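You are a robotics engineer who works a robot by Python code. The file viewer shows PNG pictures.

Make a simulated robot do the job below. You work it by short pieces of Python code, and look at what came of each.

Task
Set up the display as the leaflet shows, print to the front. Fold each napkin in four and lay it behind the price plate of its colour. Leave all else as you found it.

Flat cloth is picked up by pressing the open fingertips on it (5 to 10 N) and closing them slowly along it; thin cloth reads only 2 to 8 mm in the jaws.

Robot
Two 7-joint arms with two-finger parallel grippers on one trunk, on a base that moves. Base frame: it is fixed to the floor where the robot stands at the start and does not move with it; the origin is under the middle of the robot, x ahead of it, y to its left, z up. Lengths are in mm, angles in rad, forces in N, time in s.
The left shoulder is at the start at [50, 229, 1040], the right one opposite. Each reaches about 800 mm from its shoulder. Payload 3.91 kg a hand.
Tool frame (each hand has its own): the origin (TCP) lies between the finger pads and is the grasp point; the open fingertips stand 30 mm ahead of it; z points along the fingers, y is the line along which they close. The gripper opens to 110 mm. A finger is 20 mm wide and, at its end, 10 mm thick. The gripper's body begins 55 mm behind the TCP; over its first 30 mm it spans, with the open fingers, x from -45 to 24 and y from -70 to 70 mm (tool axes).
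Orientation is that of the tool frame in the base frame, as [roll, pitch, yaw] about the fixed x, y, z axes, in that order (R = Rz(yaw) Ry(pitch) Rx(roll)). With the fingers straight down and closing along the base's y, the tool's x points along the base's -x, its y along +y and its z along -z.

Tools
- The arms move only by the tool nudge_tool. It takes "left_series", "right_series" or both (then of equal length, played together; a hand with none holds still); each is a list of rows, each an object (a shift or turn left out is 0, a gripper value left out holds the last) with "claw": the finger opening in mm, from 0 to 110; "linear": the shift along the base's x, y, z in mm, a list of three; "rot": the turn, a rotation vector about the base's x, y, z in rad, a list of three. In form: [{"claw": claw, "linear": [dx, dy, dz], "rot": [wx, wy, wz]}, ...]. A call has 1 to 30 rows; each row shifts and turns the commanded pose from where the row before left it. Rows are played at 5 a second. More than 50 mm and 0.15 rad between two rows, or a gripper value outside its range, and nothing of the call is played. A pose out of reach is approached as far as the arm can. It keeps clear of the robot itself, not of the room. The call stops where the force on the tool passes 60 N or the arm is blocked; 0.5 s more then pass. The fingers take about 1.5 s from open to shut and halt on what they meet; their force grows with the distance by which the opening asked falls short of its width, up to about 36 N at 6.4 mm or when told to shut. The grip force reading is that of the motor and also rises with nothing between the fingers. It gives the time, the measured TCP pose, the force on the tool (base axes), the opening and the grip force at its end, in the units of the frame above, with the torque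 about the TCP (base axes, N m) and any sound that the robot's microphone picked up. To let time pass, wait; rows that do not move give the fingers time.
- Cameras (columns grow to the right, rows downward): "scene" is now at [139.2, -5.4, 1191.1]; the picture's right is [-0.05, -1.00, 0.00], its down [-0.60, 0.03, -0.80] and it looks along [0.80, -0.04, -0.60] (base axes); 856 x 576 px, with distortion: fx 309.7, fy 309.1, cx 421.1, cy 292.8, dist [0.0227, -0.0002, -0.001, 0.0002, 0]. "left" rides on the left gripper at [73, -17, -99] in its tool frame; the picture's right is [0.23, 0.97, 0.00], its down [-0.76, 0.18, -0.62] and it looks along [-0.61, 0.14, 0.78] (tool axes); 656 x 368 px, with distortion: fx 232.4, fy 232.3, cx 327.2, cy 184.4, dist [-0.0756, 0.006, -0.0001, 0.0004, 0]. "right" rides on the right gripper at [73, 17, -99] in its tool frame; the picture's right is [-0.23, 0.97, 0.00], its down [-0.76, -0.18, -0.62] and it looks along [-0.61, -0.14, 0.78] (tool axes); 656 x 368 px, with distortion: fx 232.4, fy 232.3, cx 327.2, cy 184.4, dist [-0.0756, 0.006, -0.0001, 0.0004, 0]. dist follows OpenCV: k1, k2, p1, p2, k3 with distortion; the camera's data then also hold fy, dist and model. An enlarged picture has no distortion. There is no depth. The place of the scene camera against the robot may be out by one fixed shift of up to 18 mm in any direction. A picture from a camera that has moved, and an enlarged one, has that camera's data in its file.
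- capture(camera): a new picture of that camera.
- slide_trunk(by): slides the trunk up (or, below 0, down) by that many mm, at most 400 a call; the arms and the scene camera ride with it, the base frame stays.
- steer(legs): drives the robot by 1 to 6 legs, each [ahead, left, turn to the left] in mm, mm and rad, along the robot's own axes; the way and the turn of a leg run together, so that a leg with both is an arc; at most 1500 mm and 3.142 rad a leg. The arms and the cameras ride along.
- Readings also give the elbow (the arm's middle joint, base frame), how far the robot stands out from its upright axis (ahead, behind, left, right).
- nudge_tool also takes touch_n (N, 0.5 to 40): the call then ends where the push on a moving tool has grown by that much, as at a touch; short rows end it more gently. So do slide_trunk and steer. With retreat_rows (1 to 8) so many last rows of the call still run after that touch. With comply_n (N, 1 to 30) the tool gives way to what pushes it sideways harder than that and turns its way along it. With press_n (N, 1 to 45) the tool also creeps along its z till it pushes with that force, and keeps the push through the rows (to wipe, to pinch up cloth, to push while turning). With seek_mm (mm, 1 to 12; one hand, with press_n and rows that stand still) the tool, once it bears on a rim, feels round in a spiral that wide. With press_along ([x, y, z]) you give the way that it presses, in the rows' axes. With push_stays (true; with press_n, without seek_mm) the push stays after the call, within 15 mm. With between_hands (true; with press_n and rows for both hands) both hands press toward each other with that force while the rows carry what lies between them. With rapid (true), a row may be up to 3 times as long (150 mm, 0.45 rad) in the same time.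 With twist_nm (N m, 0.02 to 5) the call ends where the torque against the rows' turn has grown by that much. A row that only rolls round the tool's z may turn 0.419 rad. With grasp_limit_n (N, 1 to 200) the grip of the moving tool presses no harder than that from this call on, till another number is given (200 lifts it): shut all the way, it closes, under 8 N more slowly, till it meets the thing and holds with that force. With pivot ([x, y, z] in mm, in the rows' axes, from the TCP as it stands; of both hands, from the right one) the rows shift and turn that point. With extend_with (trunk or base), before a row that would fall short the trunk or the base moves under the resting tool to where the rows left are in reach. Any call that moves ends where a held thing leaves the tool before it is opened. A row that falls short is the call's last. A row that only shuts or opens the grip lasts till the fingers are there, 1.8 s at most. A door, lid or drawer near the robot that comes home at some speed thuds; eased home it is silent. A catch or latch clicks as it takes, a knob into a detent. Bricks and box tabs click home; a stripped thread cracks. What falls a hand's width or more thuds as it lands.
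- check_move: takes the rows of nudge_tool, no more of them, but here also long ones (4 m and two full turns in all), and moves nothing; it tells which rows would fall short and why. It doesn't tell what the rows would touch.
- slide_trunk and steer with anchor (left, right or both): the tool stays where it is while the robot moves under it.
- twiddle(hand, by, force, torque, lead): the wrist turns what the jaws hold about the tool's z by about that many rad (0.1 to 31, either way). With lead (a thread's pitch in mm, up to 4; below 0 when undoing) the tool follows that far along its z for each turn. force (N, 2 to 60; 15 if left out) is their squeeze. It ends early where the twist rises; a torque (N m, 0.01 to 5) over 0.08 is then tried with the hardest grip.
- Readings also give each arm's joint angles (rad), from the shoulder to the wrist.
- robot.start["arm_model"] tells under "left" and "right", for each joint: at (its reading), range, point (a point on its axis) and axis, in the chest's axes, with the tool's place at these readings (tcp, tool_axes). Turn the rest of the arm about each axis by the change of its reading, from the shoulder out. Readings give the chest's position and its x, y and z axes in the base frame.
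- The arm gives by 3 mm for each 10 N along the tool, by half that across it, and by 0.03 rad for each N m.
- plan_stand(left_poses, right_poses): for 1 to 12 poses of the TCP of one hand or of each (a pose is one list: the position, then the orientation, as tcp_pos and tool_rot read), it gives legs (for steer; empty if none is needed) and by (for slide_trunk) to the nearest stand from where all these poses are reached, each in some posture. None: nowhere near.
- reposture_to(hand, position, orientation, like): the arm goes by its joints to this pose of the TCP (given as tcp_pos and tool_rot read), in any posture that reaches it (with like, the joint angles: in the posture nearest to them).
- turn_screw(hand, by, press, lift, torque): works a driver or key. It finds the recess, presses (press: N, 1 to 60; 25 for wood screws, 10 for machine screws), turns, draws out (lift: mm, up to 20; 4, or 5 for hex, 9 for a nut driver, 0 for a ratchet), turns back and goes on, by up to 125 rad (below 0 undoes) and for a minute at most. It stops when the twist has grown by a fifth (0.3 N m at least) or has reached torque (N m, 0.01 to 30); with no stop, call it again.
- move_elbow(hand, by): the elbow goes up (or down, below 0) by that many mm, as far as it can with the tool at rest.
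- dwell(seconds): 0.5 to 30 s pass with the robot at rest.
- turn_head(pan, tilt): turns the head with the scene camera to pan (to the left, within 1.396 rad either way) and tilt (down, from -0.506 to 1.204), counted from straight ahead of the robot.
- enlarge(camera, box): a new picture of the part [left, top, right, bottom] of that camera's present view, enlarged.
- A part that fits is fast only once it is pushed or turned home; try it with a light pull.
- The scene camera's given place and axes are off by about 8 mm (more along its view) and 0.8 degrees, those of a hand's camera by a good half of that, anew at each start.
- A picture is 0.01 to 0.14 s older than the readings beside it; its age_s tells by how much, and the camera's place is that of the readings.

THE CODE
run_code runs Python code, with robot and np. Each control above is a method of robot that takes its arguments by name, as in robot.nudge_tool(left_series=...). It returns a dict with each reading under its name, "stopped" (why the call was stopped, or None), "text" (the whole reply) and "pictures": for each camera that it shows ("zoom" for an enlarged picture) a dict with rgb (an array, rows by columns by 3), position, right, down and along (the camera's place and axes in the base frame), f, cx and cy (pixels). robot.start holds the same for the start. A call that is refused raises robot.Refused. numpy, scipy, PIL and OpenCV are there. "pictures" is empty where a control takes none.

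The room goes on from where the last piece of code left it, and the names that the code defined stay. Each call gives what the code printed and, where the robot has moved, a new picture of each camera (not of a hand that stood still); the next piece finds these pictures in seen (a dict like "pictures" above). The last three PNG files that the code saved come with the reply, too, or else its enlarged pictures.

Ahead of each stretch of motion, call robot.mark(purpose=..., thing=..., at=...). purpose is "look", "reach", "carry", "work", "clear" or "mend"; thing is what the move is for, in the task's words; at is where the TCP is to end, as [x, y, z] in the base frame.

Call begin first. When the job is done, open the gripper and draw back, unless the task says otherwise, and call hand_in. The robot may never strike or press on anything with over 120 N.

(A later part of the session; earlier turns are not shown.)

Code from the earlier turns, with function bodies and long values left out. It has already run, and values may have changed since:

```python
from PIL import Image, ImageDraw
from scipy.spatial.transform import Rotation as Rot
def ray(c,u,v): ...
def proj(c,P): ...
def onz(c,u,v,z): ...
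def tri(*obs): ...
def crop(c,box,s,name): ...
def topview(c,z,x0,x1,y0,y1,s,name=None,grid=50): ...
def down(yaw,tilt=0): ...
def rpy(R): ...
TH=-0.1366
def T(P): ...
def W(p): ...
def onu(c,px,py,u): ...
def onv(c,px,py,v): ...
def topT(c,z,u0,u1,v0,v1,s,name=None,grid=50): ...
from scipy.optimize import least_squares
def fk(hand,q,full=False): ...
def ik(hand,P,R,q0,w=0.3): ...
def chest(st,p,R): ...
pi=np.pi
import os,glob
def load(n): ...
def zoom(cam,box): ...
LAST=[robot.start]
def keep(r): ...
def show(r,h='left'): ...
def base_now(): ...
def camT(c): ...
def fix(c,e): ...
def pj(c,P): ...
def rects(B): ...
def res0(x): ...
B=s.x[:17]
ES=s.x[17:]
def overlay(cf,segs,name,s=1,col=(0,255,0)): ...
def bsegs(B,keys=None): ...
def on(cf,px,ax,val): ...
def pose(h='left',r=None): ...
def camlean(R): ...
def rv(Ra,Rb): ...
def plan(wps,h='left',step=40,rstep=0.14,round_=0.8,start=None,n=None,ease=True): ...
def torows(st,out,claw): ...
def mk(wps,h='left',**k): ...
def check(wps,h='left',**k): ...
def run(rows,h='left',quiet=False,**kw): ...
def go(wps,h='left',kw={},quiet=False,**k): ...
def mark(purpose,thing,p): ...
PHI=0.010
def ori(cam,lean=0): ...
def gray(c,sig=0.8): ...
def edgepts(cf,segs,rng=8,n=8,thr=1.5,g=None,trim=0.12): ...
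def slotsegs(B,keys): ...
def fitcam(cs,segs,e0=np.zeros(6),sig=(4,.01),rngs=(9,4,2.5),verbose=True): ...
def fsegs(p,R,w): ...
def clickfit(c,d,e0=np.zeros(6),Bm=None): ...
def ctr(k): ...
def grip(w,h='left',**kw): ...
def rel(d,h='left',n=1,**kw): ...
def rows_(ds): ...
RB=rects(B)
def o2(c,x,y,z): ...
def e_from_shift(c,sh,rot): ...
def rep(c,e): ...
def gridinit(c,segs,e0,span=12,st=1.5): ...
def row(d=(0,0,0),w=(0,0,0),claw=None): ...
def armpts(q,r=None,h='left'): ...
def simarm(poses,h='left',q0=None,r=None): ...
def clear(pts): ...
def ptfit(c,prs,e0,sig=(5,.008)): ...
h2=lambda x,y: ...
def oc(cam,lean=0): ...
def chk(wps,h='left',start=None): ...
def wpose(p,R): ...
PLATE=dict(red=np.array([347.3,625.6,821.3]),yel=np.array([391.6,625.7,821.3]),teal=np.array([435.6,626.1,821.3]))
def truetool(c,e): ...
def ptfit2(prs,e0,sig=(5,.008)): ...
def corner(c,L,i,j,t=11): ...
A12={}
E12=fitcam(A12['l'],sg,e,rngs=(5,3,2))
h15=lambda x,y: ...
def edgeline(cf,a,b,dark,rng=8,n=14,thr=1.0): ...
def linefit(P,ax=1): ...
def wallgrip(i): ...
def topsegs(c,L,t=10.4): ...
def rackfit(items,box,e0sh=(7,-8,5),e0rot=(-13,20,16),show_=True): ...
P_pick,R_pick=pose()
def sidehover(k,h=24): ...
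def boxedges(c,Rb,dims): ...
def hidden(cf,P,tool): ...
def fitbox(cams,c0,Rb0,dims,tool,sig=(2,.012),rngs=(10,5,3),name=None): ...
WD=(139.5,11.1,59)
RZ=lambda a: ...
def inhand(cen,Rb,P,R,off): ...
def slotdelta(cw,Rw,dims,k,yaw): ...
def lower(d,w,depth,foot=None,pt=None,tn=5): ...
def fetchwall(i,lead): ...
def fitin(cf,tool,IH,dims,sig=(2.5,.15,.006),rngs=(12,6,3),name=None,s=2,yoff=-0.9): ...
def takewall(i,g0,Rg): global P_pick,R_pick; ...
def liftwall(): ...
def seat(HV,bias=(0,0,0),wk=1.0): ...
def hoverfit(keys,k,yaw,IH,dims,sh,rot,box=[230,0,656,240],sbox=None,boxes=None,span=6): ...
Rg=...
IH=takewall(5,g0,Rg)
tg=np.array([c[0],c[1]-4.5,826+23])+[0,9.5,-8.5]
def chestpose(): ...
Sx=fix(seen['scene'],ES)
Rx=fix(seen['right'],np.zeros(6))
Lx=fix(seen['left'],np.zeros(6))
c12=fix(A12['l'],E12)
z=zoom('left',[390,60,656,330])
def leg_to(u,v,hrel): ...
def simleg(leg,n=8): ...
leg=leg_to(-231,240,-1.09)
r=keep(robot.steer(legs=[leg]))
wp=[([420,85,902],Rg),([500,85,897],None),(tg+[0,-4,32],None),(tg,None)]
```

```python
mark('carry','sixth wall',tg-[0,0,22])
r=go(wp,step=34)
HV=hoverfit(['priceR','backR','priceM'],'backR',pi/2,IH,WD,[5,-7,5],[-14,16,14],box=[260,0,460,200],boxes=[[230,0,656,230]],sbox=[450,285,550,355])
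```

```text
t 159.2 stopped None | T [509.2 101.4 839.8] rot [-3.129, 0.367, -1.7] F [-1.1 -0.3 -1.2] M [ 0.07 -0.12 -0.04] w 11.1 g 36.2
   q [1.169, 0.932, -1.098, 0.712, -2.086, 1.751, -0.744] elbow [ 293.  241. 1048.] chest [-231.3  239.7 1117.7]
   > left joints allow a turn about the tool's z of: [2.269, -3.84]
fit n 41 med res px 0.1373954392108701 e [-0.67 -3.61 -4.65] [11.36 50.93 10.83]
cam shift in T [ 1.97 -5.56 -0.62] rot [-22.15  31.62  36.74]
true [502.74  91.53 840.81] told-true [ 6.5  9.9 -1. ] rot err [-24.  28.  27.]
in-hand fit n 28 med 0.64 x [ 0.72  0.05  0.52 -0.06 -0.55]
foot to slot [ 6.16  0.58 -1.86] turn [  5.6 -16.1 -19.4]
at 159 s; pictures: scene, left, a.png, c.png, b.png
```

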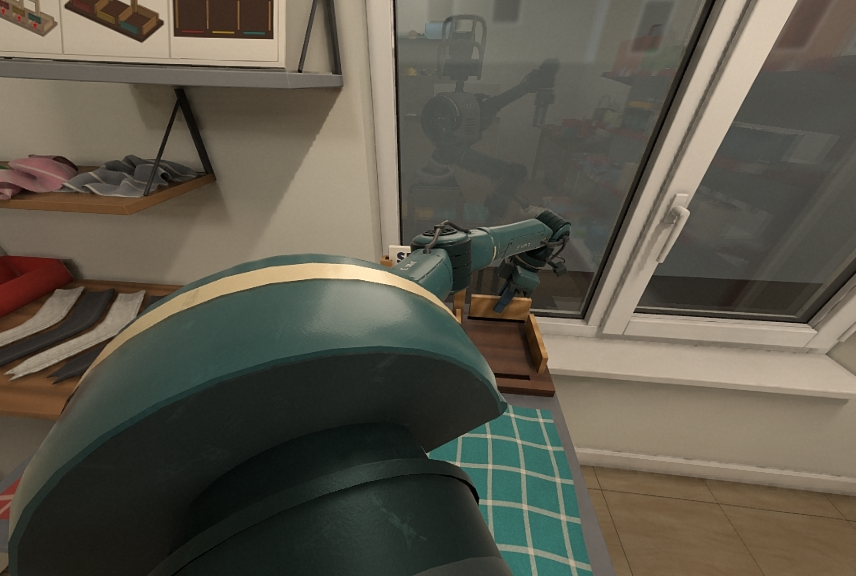

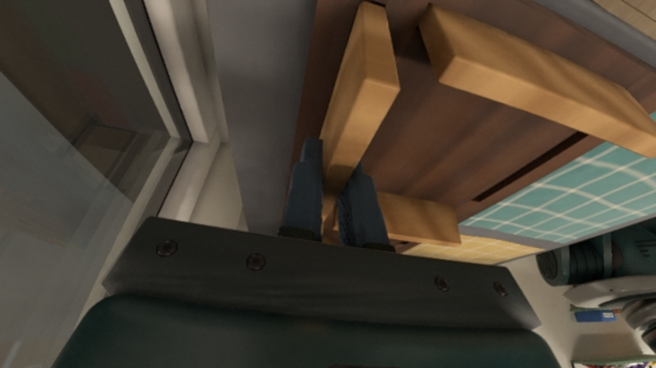

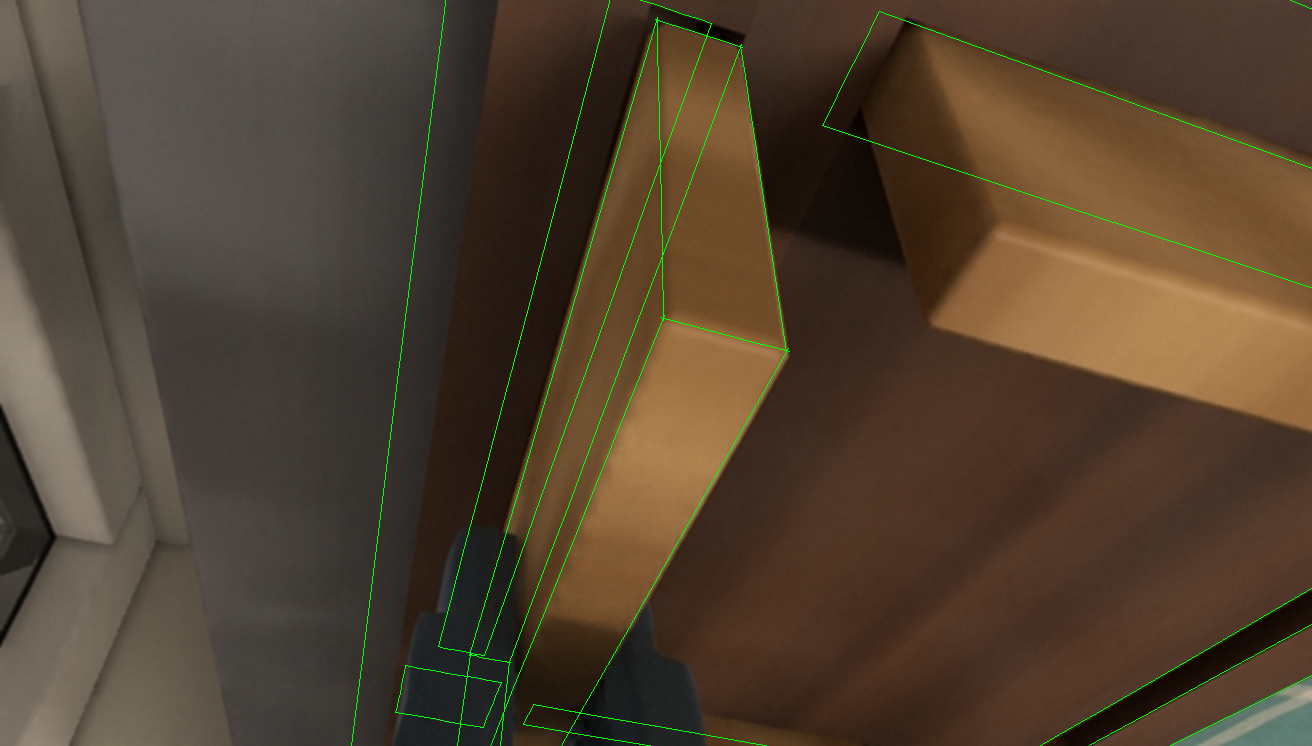

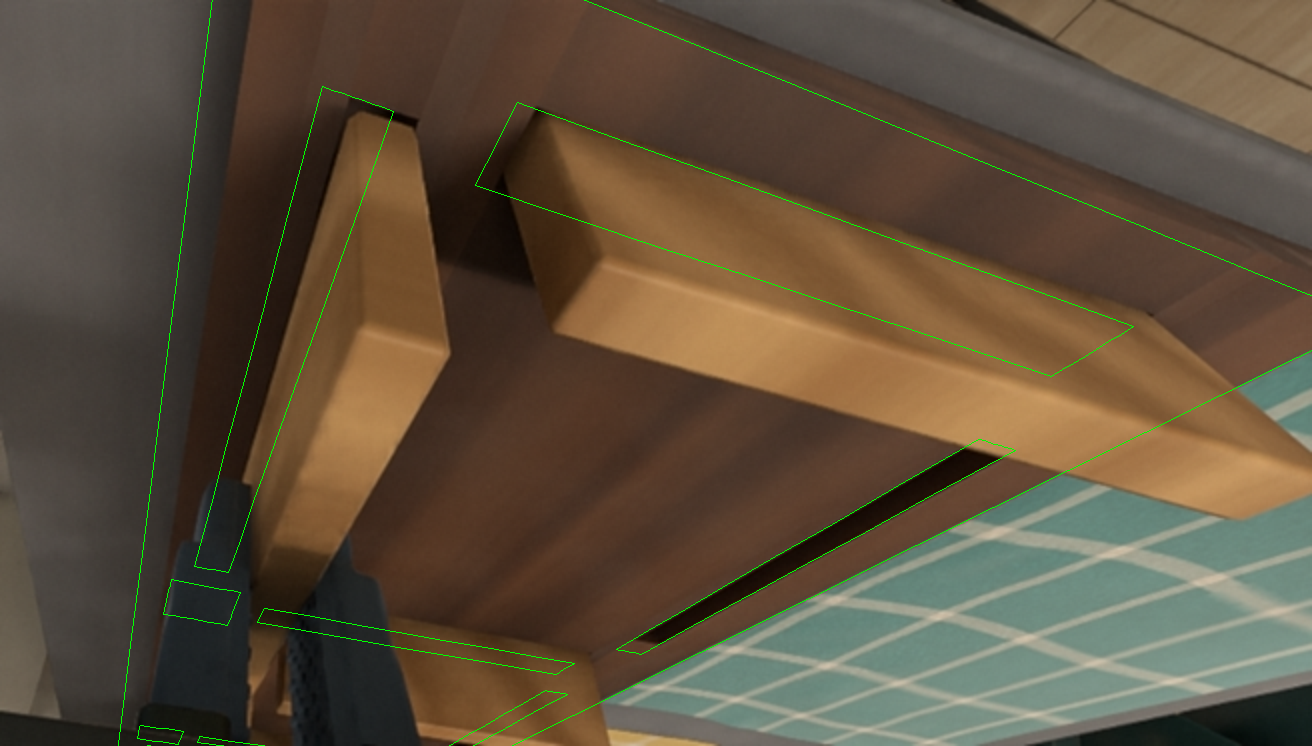

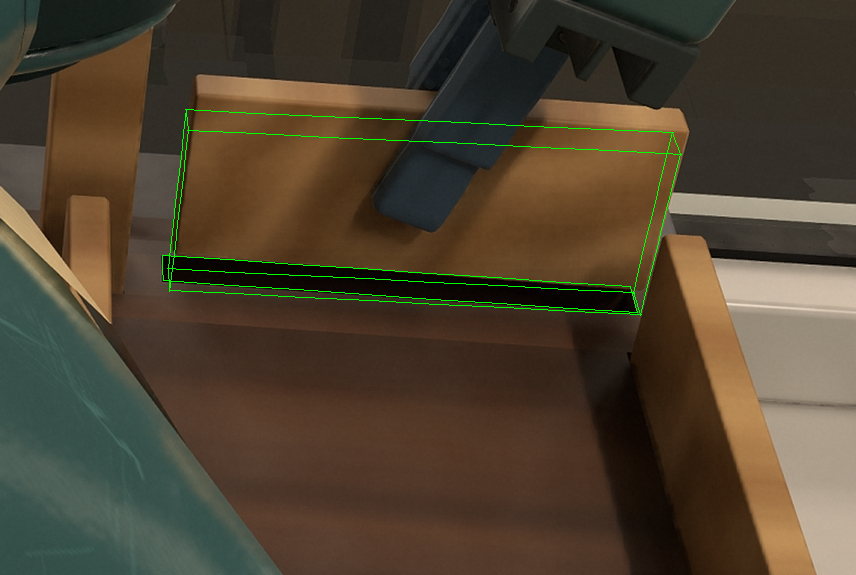

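```python
ca=zoom('left',[230,0,656,230]);cb=zoom('left',[260,0,460,200])
e=ptfit2([(ca,RB['backR']['BR'],h2(352,97)),(ca,RB['backR']['FR'],h2(419,119)),(ca,RB['side3']['BR'],h2(539,108)),(ca,RB['side3']['FR'],h2(1153,315)),(ca,RB['priceR']['BL'],h2(638,640)),(ca,RB['priceR']['FL'],h2(660,644))],e_from_shift(ca,[5,-7,5],[-14,16,14]),sig=(4,.008))
o=RB['outer'];r_=RB['backR'];cen=ctr('backR')
sg=[(o['BR'],o['BR']+(o['BL']-o['BR'])*.2,None),(o['BR'],o['FR'],None),(r_['BR'],r_['FR'],cen)]+[s for s in slotsegs(B,['priceR'])]
e=fitcam([ca,cb],sg,e,rngs=(3,2),sig=(1.5,.004));rep(ca,e)
p,R=pose();pt,Rt=truetool(ca,e);print('true',pt,'told-true',(p-pt).round(1),'rot err',(rv(R,Rt)*1000).round())
cw,Rw=fitin(fix(cb,e),(pt,Rt),IH,WD,name='a.png');foot,d,w=slotdelta(cw,Rw,WD,'backR',pi/2)
overlay(fix(ca,e),bsegs(B),'c.png',2);overlay(HV['cs'],[(e_[0],e_[1]) for e_ in boxedges(cw,Rw,WD)]+bsegs(B,['backR']),'b.png')
HV.update(foot=foot,d=d,w=w,pt=pt)
```

```text
pt rms 0.43
cam shift in T [ 5.42 -8.85  5.85] rot [-13.52  17.35  14.54]
fit n 51 med res px 0.13017120226794654 e [ -4.25  -1.72 -10.63] [ 3.81 25.67 13.63]
cam shift in T [ 5.91 -8.92  4.41] rot [-10.42  23.26  14.48]
true [509.48  89.43 846.81] told-true [-0.2 12.  -7. ] rot err [-12.  19.   5.]
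in-hand fit n 28 med 0.64 x [ 0.72  0.05  0.51 -0.06 -0.55]
foot to slot [-1.14  2.07 -7.92] turn [-6.1 -7.7  2.9]
at 159 s; pictures: a.png, c.png, b.png
```

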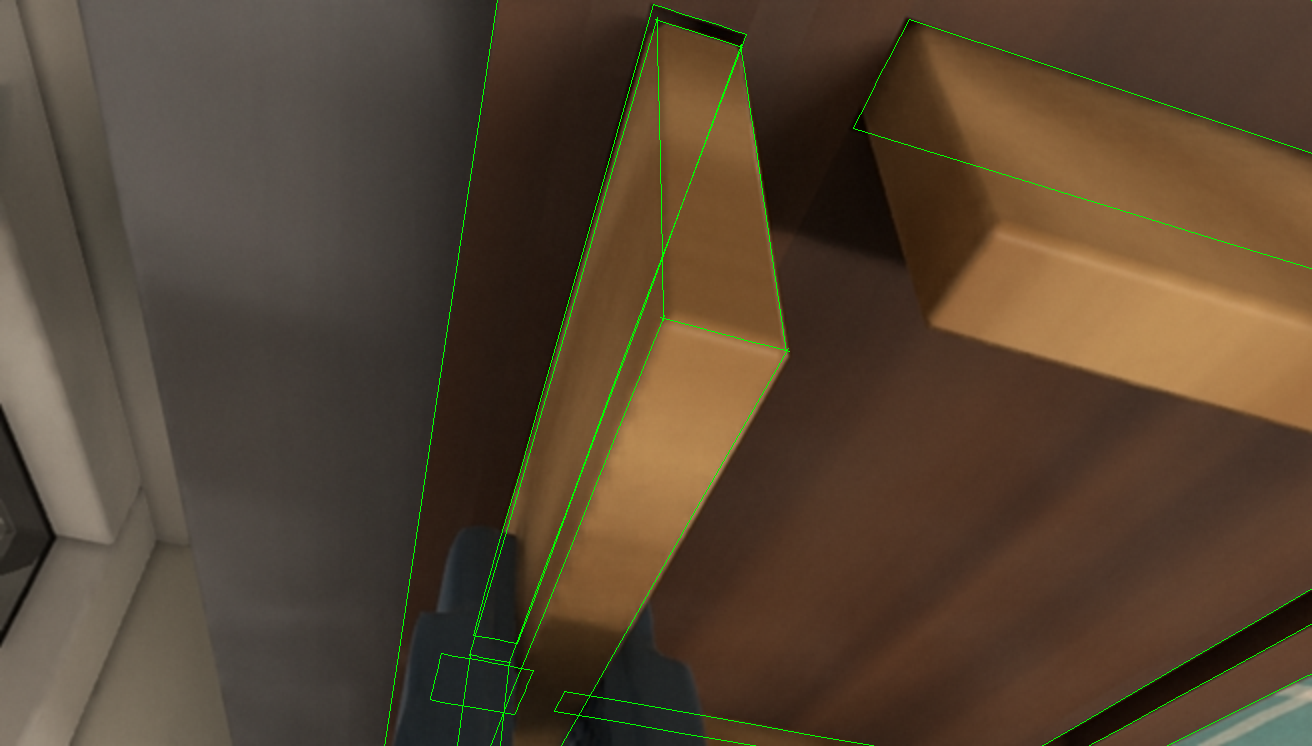

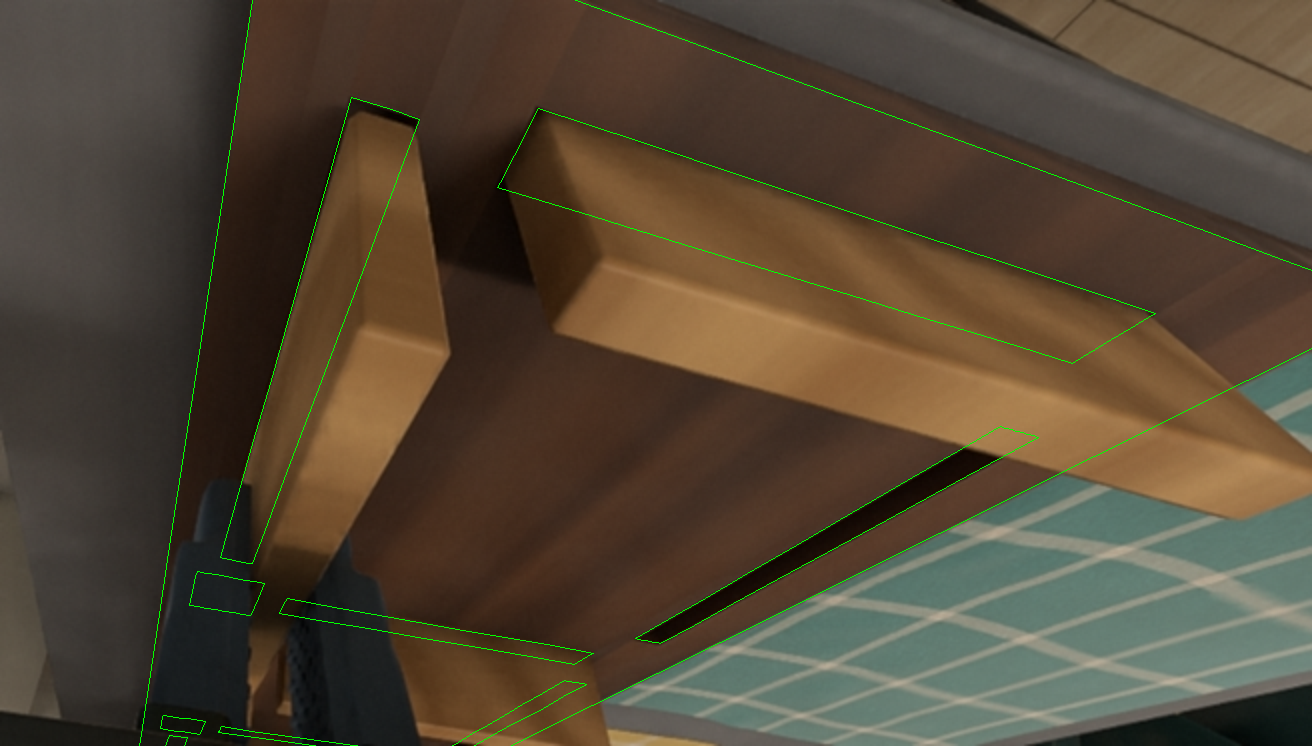

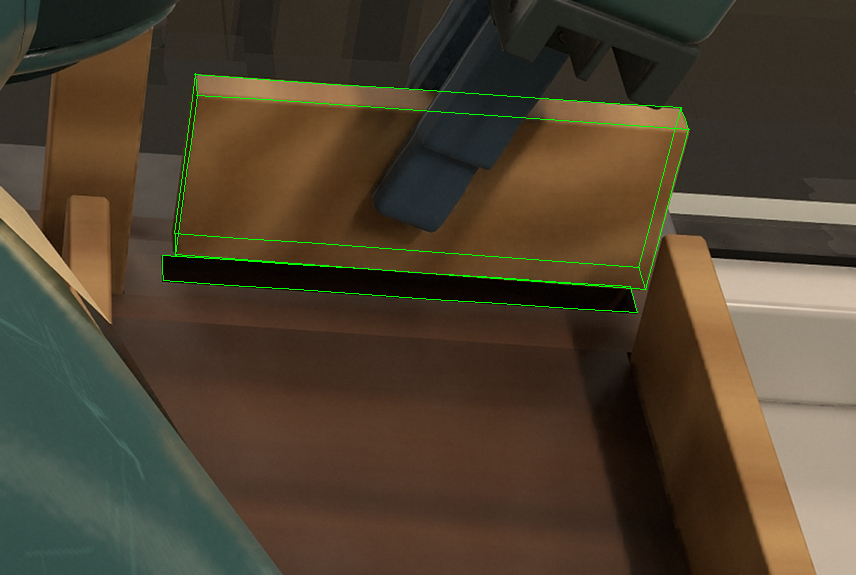

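```python
ok=seat(HV,(0,-0.2,0),.8)
LP=0.2;Rq=oc(-pi/2,LP);OFFP=np.array([-1.5,10.5,-6.0])
def plategrip(n): return PLATE[n]+[0,-3,3.7]+OFFP
if ok:
    p,R=pose();mark('clear','sixth wall',p+[0,0,50])
    r=grip(25)
    g0=plategrip('red')
    wp=[(p+[0,-6,54],None,25),([410,120,885],None,28),([350,400,890],Rq,30),(g0+[0,-35,48],Rq,30)]
    print(chk(wp+[(g0,None),(g0+[0,0,50],None),([328,453,880],None),([328,453,820],None),([328,453,880],None),(plategrip('teal')+[0,0,50],None),(plategrip('teal'),None)]))
```

```text
t 161.2 stopped stopped in row 8 (left hand): the force on the tool changed by as much as was asked; the commanded pose now lies on the row's line, as far along as the tool got | T [507.8 103.8 818.2] rot [-3.119, 0.356, -1.697] F [-1.1 -0.3  0.1] M [ 0.03 -0.15 -0.04] w 11.1 g 36.3
   q [1.122, 0.934, -1.096, 0.721, -2.073, 1.696, -0.726] elbow [ 292.  245. 1040.] chest [-231.4  239.7 1117.6]
   > left joints allow a turn about the tool's z of: [2.269, -3.84]
   > stopped in row 8 (left hand): the force on the tool changed by as much as was asked; the commanded pose now lies on the row's line, as far along as the tool got
went [ -1.44   2.43 -21.6 ] expected -21.916666192301022
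seated
t 161.7 stopped None | T [507.8 103.9 818.1] rot [-3.119, 0.356, -1.697] F [-1.  -0.2 -0.4] M [ 0.05 -0.11 -0.03] w 25.2 g 0.2
   q [1.121, 0.935, -1.096, 0.723, -2.073, 1.696, -0.724] elbow [ 291.  246. 1040.] chest [-231.4  239.7 1117.6]
   > left joints allow a turn about the tool's z of: [2.269, -3.84]
every row is in reach
at 162 s; pictures: scene, left
```

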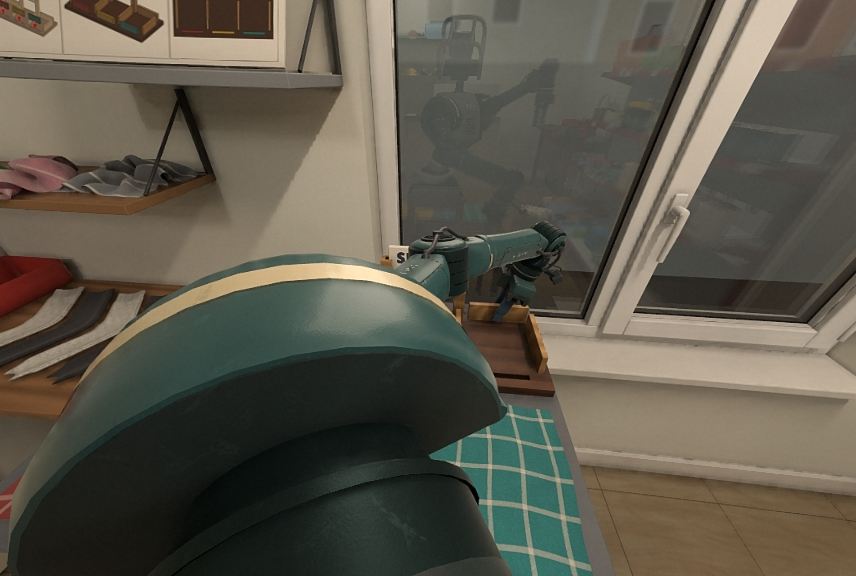

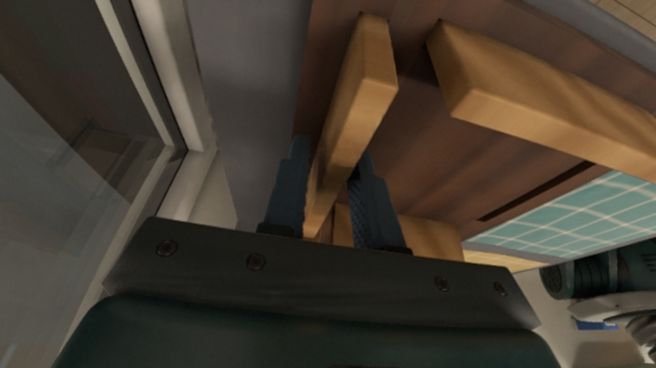

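```python
wp=[(p+[0,-6,54],None,25),([400,110,885],None,28),([350,400,890],Rq,30),(g0+[0,-35,48],Rq,30)]
mark('reach','red price plate',g0)
r=go(wp,step=42)
c,e,pt,Rt=rackfit([(PLATE[n],119) for n in PLATE],[130,0,460,200],e0sh=(6,-8,4),e0rot=(-13,16,16))
print(clear(armpts(r['left_joint angles'])))
```

```text
t 165.7 stopped None | T [345.6 598.4 866.8] rot [-3.133, 0.215, -1.7] F [-0.5 -0.2 -0.5] M [ 0.04 -0.08 -0.01] w 28.1 g 0.0
   q [1.037, 2.435, -1.862, 1.672, -1.41, 0.965, -1.279] elbow [  99.  572. 1226.] chest [-231.3  239.7 1117.3]
   > left joints allow a turn about the tool's z of: [1.745, -5.934]
fit n 57 med res px 0.3151606193041016 e [-5.71 -4.86 -8.52] [ 9.39 27.49 -7.4 ]
cam shift in T [ 7.65 -8.14  2.03] rot [-13.3    9.06  25.3 ]
true [347.64 587.16 871.04] told-true [-2.  11.3 -4.2] rot err [-14.   2.  16.]
{'wood': 182, 'grey': 117, 'wall': 209}
at 166 s; pictures: scene, left, a.png
```

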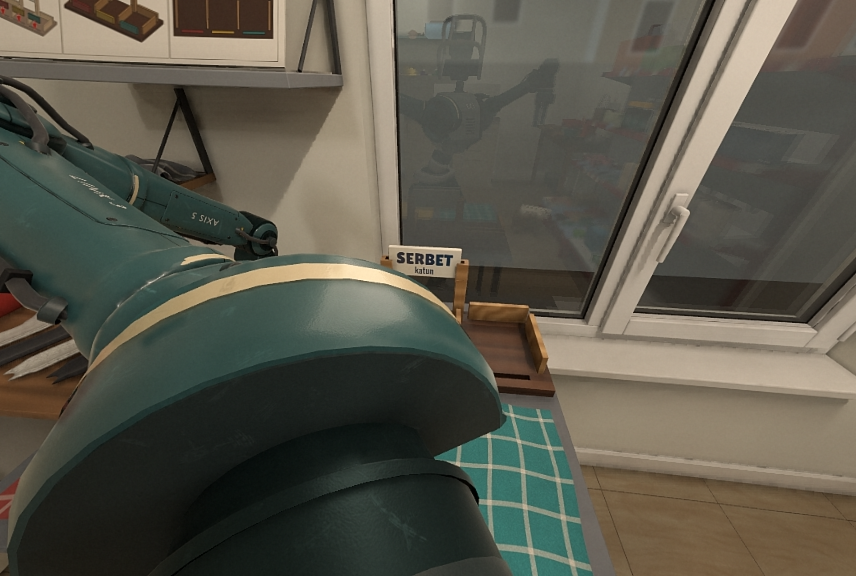

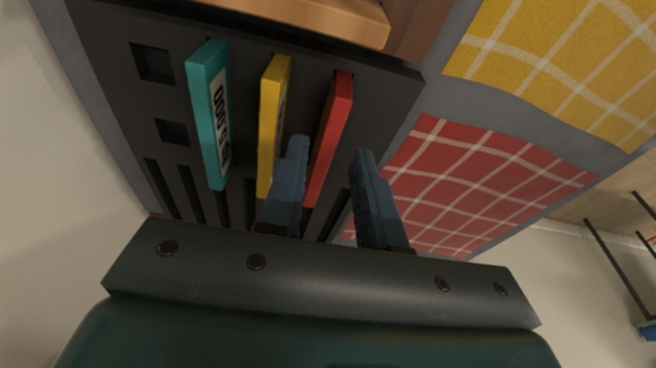

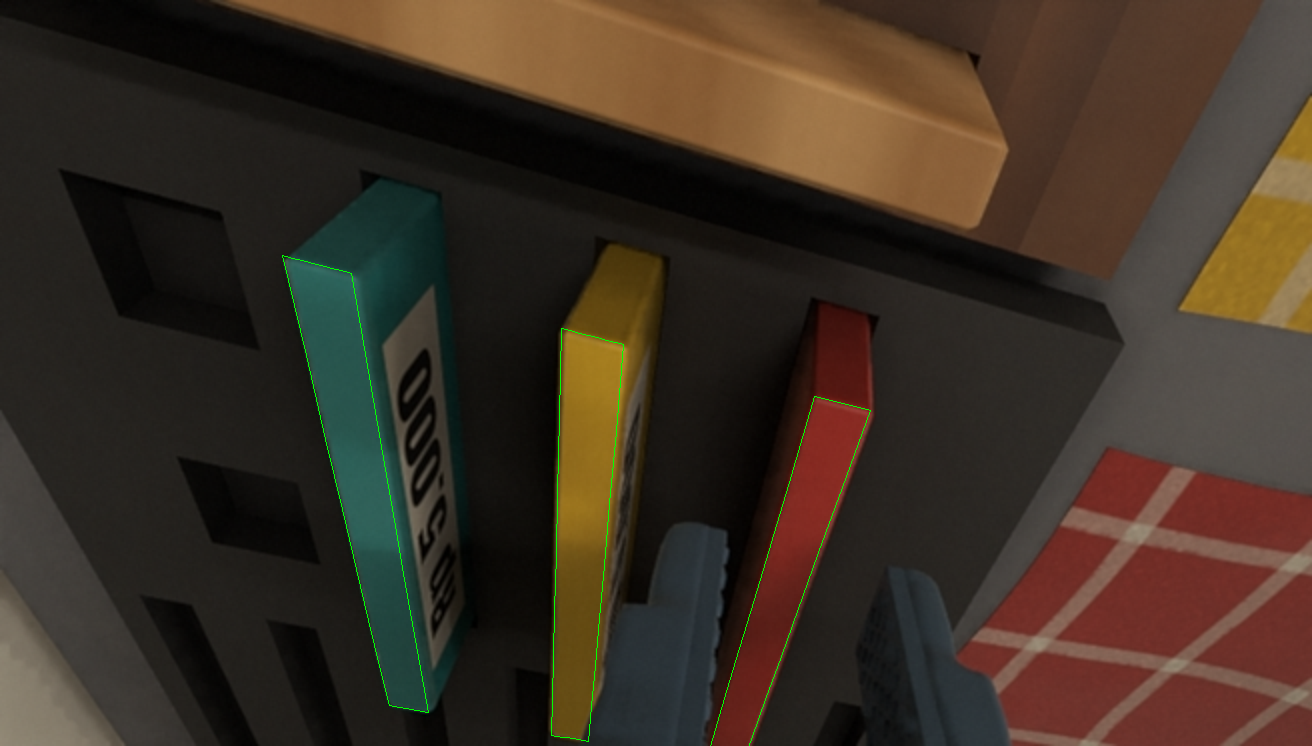

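```python
PD=(119.3,11.1,49.7)
def takeplate(n):
    global P_pick,R_pick
    g0=plategrip(n)
    r=go([(g0+[0,-10,26],Rq),(g0,None)],step=22,quiet=True);assert not r['stopped']
    r=grip(0);P_pick,R_pick=pose()
    return inhand(PLATE[n]-[0,0,24.0],RZ(pi/2+PHI),P_pick,R_pick,OFFP)
def platehover(k,off):
    c=ctr(k);return np.array([c[0],c[1]-3,825+22])+off
OFFP=np.array([-1.8,11.2,-5.0])
IH=takeplate('red')
tg=platehover('priceL',[-1,10.5,-6]);mark('carry','red price plate',tg-[0,0,22])
r=go([(P_pick+[0,0,30],None),(P_pick+[-3,0,76],None)],step=20,round_=.5);assert not r['stopped']
r=go([([325,520,900],None),(tg+[0,0,45],Rq),(tg,None)],step=34)
zz=[zoom('left',[0,0,480,240])];overlay(fix(zz[0],e_from_shift(zz[0],[6,-8,3],[-13,14,20])),bsegs(B),'a.png',2)
```

```text
t 168.3 stopped None | T [345.3 633.2 819.6] rot [-3.136, 0.216, -1.71] F [-1.9 -0.3 -0.2] M [ 0.02 -0.05 -0.05] w 11.1 g 35.9
   q [1.164, 2.374, -2.037, 1.524, -1.426, 0.888, -1.377] elbow [ 109.  579. 1192.] chest [-231.3  239.8 1116.9]
   > left joints allow a turn about the tool's z of: [1.571, -5.934]
t 169.9 stopped None | T [342.3 632.9 896.6] rot [-3.131, 0.209, -1.707] F [-1.  -0.2 -1. ] M [ 0.04 -0.13 -0.02] w 11.1 g 35.7
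   q [1.058, 2.503, -1.829, 1.595, -1.354, 1.033, -1.44] elbow [  78.  577. 1229.] chest [-231.2  239.8 1117.4]
   > left joints allow a turn about the tool's z of: [1.571, -5.934]
t 172.1 stopped None | T [325.7 449.8 840.4] rot [-3.131, 0.213, -1.702] F [-1.  -0.  -0.4] M [ 0.01 -0.13 -0.03] w 10.7 g 35.6
   q [0.857, 2.276, -1.689, 2.021, -1.593, 0.929, -0.693] elbow [ 153.  538. 1237.] chest [-231.2  239.8 1117.1]
   > left joints allow a turn about the tool's z of: [2.269, -3.665]
at 172 s; pictures: scene, left, a.png
```

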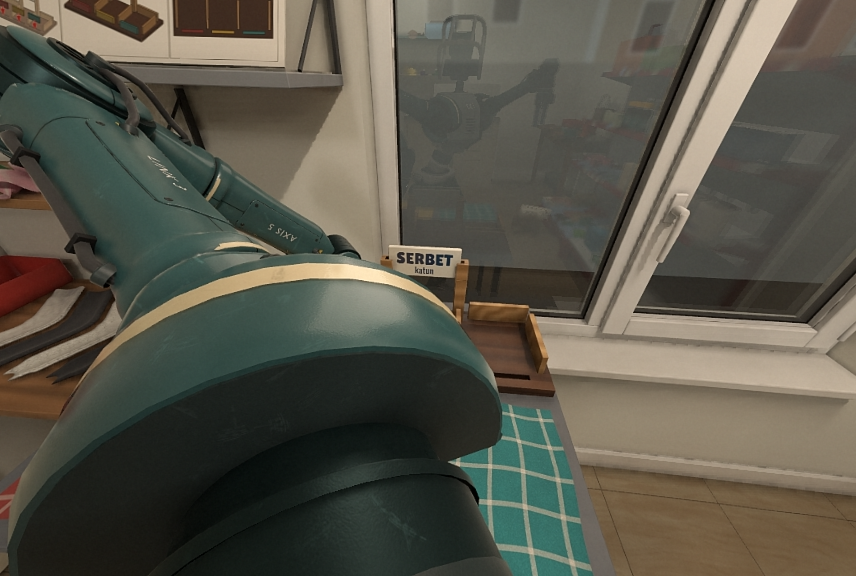

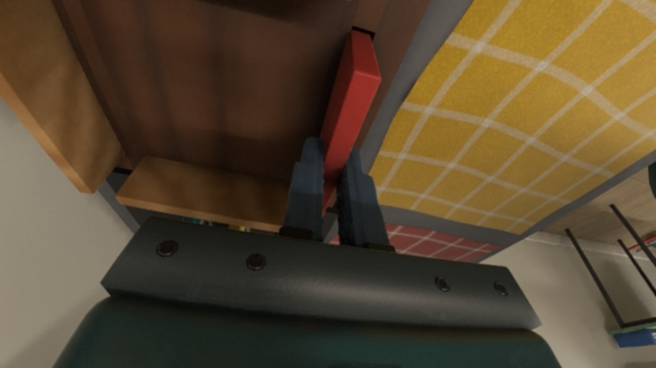

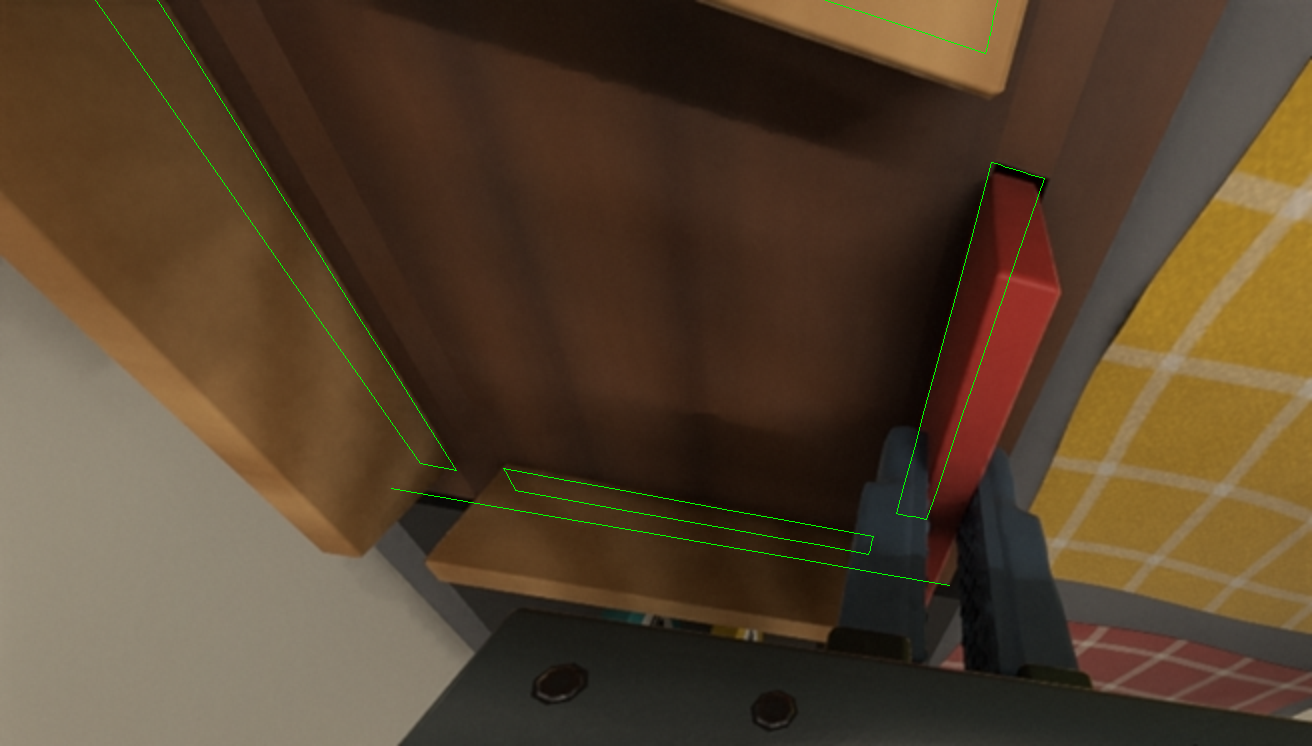

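```python
def pricefit(k,IH,sh,rot,extra=[]):
    ca=zoom('left',[285,0,445,190]);cb=zoom('left',[0,0,480,240])
    r_=RB[k];cen=ctr(k);o=RB['outer'];fr=lambda v:o['FR']+(o['FL']-o['FR'])*(v-o['FR'][1])/(o['FL'][1]-o['FR'][1])
    a,b=fr(cen[1]-100),fr(cen[1]+20)
    sg=[(r_['BR'],r_['FR'],cen)]*3+[(a,b,(a+b)/2+[10,0,0])]*2+[(r_['BR'],r_['BR']+(r_['BL']-r_['BR'])*.06,cen-[0,57,0]),(r_['FR'],r_['FR']+(r_['FL']-r_['FR'])*.02,cen-[0,59,0])]+extra
    e=fitcam([ca,cb],sg,e_from_shift(ca,sh,rot),rngs=(6,4,2.5),sig=(1.5,.004));rep(ca,e)
    p,R=pose();pt,Rt=truetool(ca,e);print('true',pt,'told-true',(p-pt).round(1),'rot err',(rv(R,Rt)*1000).round())
    cw,Rw=fitin(fix(ca,e),(pt,Rt),IH,PD,name='a.png',rngs=(8,5,3));foot,d,w=slotdelta(cw,Rw,PD,k,pi/2)
    overlay(fix(cb,e),bsegs(B),'b.png',2);Image.fromarray(ca['rgb']).resize((1312,746),Image.BICUBIC).save('c.png')
    return dict(foot=foot,d=d,w=w,pt=pt,cw=cw,Rw=Rw,e=e,ca=ca,cb=cb)
HV=pricefit('priceL',IH,[6,-8,3],[-13,14,20])
```

```text
fit n 57 med res px 0.08105340930322408 e [-4.39 -3.49 -9.04] [  6.84  28.59 -14.56]
cam shift in T [ 6.16 -8.    3.36] rot [-10.05   4.97  30.83]
true [326.27 439.11 846.16] told-true [-0.6 10.7 -5.8] rot err [-11.  -1.  22.]
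in-hand fit n 29 med 0.16 x [-1.71 -0.02 -0.12 -0.91  0.49]
foot to slot [-2.01  1.35 -8.44] turn [  0.9  11.4 -15.8]
at 172 s; pictures: a.png, b.png, c.png
```

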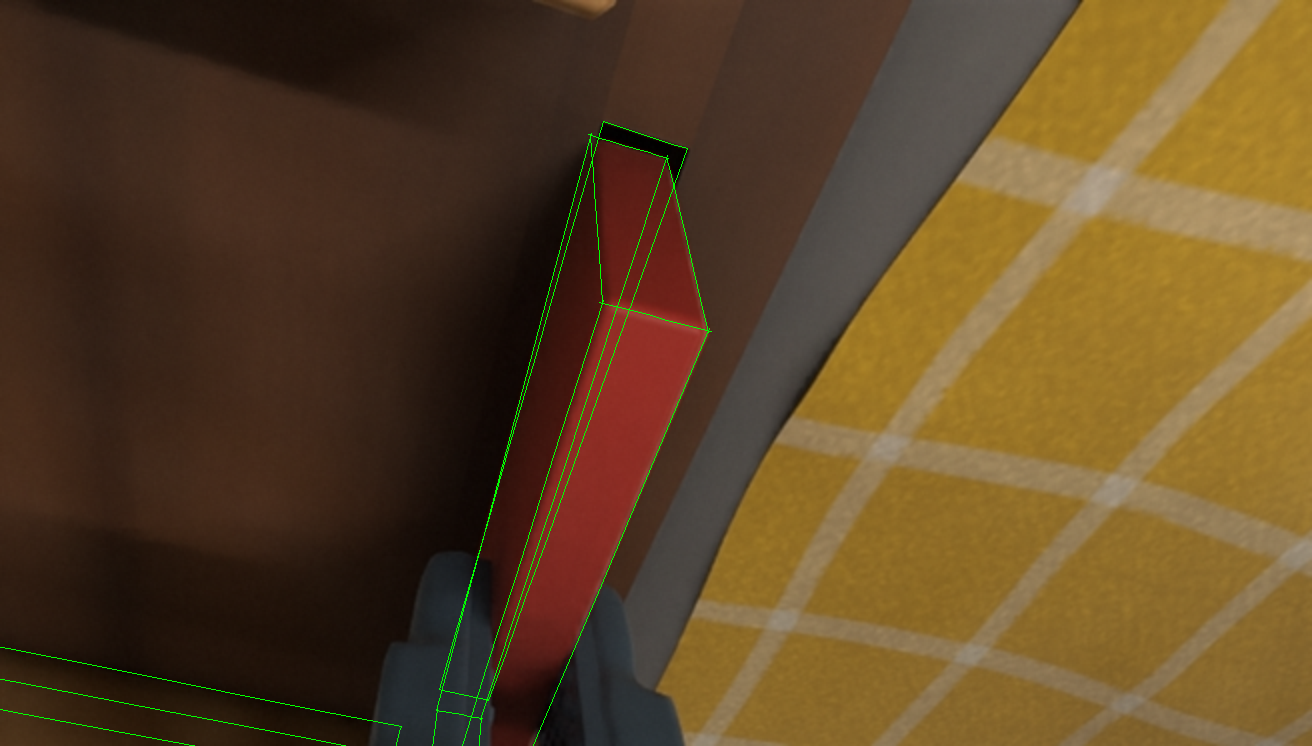

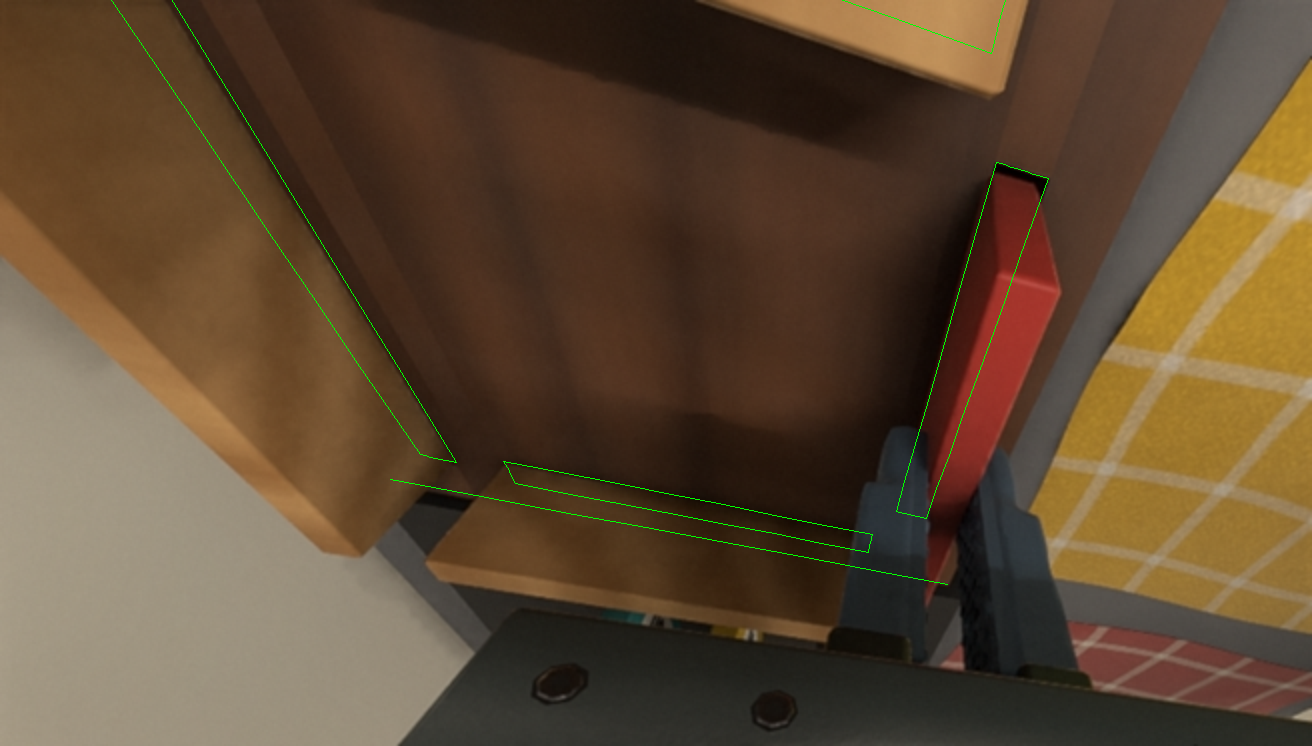

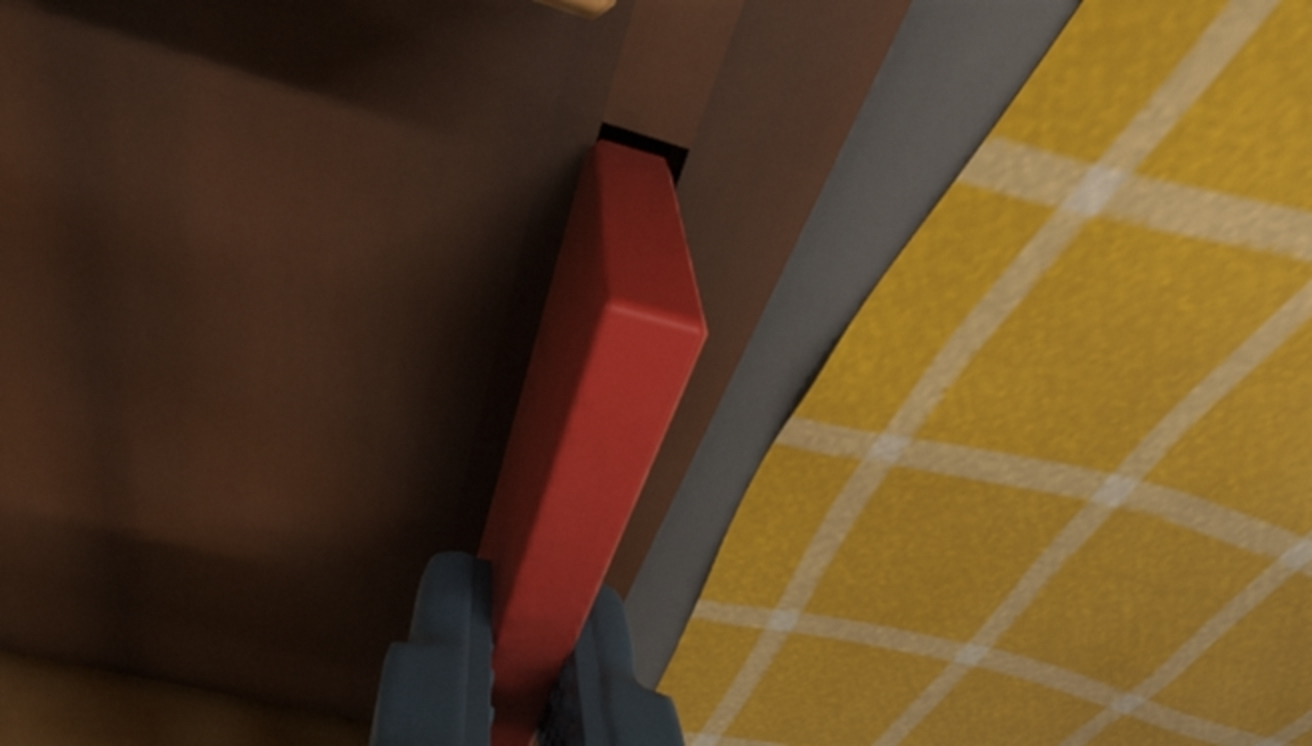

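```python
ca,cb=HV['ca'],HV['cb'];o=RB['outer']
def linres(cf,a,b,px):
    p,q=pj(cf,[a,b]);d=(q-p)/np.linalg.norm(q-p);return float((np.array(px)-p)@[-d[1],d[0]])
def mixfit(pts,lins,e0,sig=(2,.006)):
    def f(x):
        return np.r_[np.concatenate([(pj(fix(c,x),P)[0]-px)/s for c,P,px,s in pts]),[linres(fix(c,x),a,b,px)/s for c,a,b,px,s in lins],(x[:3]-e0[:3])/sig[0],(x[3:]-e0[3:])/sig[1]]
    s=least_squares(f,e0,x_scale=[1,1,1,.005,.005,.005]);print('res',s.fun.round(1));rep(pts[0][0],s.x);return s.x
fr=lambda v:o['FR']+(o['FL']-o['FR'])*(v-o['FR'][1])/(o['FL'][1]-o['FR'][1])
e=mixfit([(ca,RB['priceL']['BR'],h2(602,122),.6),(ca,RB['priceL']['FR'],h2(689,150),.6),(cb,RB['side0']['BR'],h2(504,469),1.5),(cb,RB['backL']['FL'],h2(457,470),2)],
 [(ca,fr(380),fr(470),h2(912,0),.7),(ca,fr(380),fr(470),h2(628,595),.7),(cb,o['FL'],o['BL'],h2(425,492),1),(cb,o['FL'],o['BL'],h2(478,500),1),(cb,o['FL'],o['BL'],h2(948,583),1)],e_from_shift(ca,[6,-8,3],[-13,12,22]))
p,R=pose();pt,Rt=truetool(ca,e);print('true',pt,'told-true',(p-pt).round(1),'rot err',(rv(R,Rt)*1000).round())
cw,Rw=fitin(fix(ca,e),(pt,Rt),IH,PD,name='a.png',rngs=(8,5,3));foot,d,w=slotdelta(cw,Rw,PD,'priceL',pi/2)
cf=fix(ca,e)
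P=edgeline(cf,fr(375),fr(450),[1,0,0],rng=6);k,n,s=linefit(P);print('front edge yaw',-k[0],np.polyval(k,420),fr(420),n,s)
zt_=cw[2]+24.3
P=edgeline(cf,[cw[0]-5.3,390,zt_],[cw[0]-5.7,430,zt_],None,rng=6);k,n,s=linefit(P);print('plate top front edge yaw',-k[0],np.polyval(k,442),n,s,'tool',camlean(Rt)[0]+pi/2)
```

```text
res [ 0.9  0.6 -1.1 -0.7  0.1 -0.9 -0.  -0.6 -0.2  0.6 -0.2  0.6  0.8 -0.5 -0.4 -0.  -0.8  0.4 -0.2]
cam shift in T [ 7.07 -8.22  2.51] rot [-8.69 13.35 24.86]
true [327.06 439.11 845.61] told-true [-1.4 10.7 -5.2] rot err [-10.   7.  16.]
in-hand fit n 29 med 0.16 x [-1.71 -0.02 -0.12 -0.91  0.49]
foot to slot [-2.38  1.29 -7.87] turn [-0.4  3.1 -9.7]
front edge yaw 0.004655008137932678 300.47730963978995 [300.21 420.   785.57] 42 0.03
plate top front edge yaw 0.016842774143796594 323.5965702062493 37 0.01 tool 0.019296326794896457
at 172 s; pictures: a.png
```

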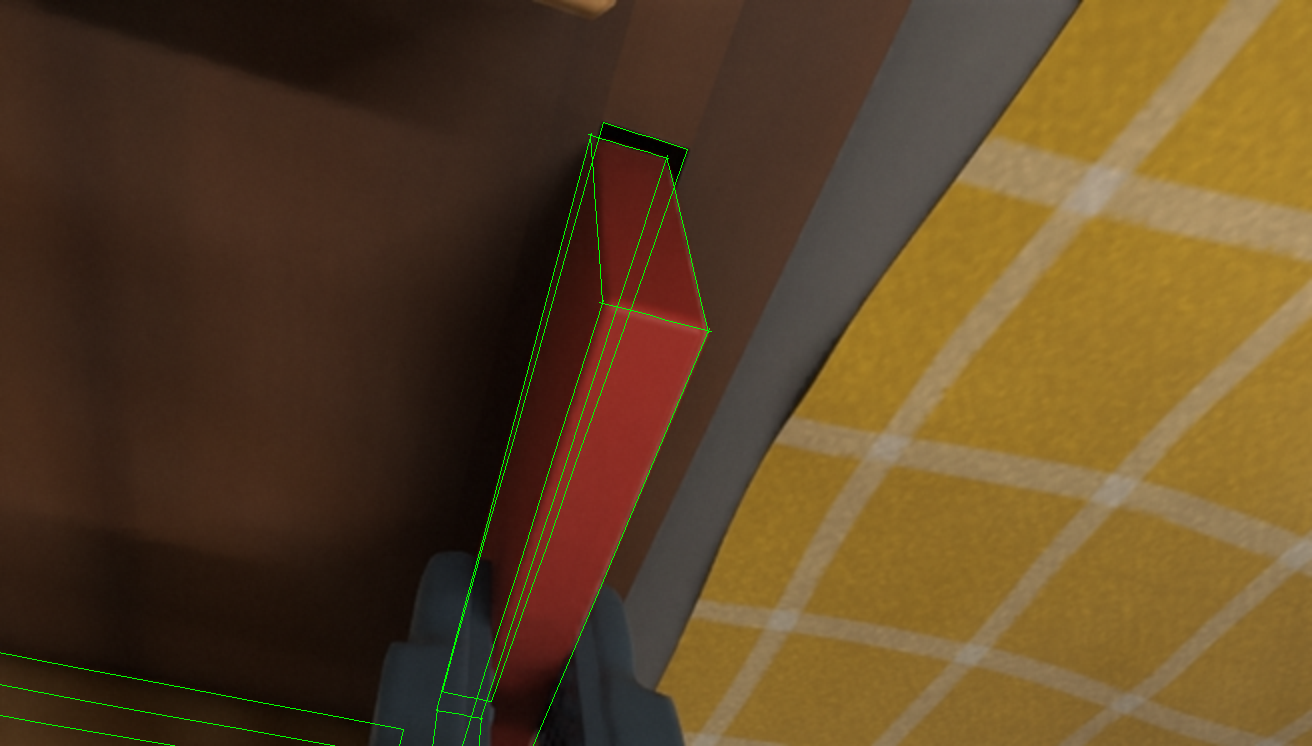

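```python
HV.update(foot=foot,pt=pt,d=np.array([-2.1,1.1,d[2]]),w=np.array([0,.004,-.012]))
ok=seat(HV)
if ok:
    p,R=pose();mark('clear','red price plate',p+[0,0,50])
    r=grip(28)
    RERR=Rot.from_rotvec([-.011,.007,.016]).as_matrix();Rq=oc(-pi/2,LP)
    g0=plategrip('yel');mark('reach','yellow price plate',g0)
    r=go([(p+[0,4,54],None,30),([360,520,882],Rq),(g0+[0,-35,48],Rq,30)],step=36)
    c,e,pt,Rt=rackfit([(PLATE[n],119) for n in ['yel','teal']],[150,0,460,200],e0sh=(7.5,-8,2.5),e0rot=(-12,11,24))
```

```text
t 173.2 stopped stopped in row 3 (left hand): the force on the tool changed by as much as was asked; the commanded pose now lies on the row's line, as far along as the tool got | T [324.6 450.2 837.8] rot [-3.129, 0.209, -1.712] F [-0.5 -2.6  1. ] M [ 0.03 -0.09 -0.02] w 10.7 g 35.7
   q [0.853, 2.274, -1.698, 2.023, -1.599, 0.913, -0.696] elbow [ 153.  538. 1237.] chest [-231.4  239.5 1117. ]
   > left joints allow a turn about the tool's z of: [2.269, -3.665]
   > stopped in row 3 (left hand): the force on the tool changed by as much as was asked; the commanded pose now lies on the row's line, as far along as the tool got
went [-1.06  0.36 -2.6 ] expected -21.87387794677852
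NOT SEATED
at 173 s; pictures: scene
```

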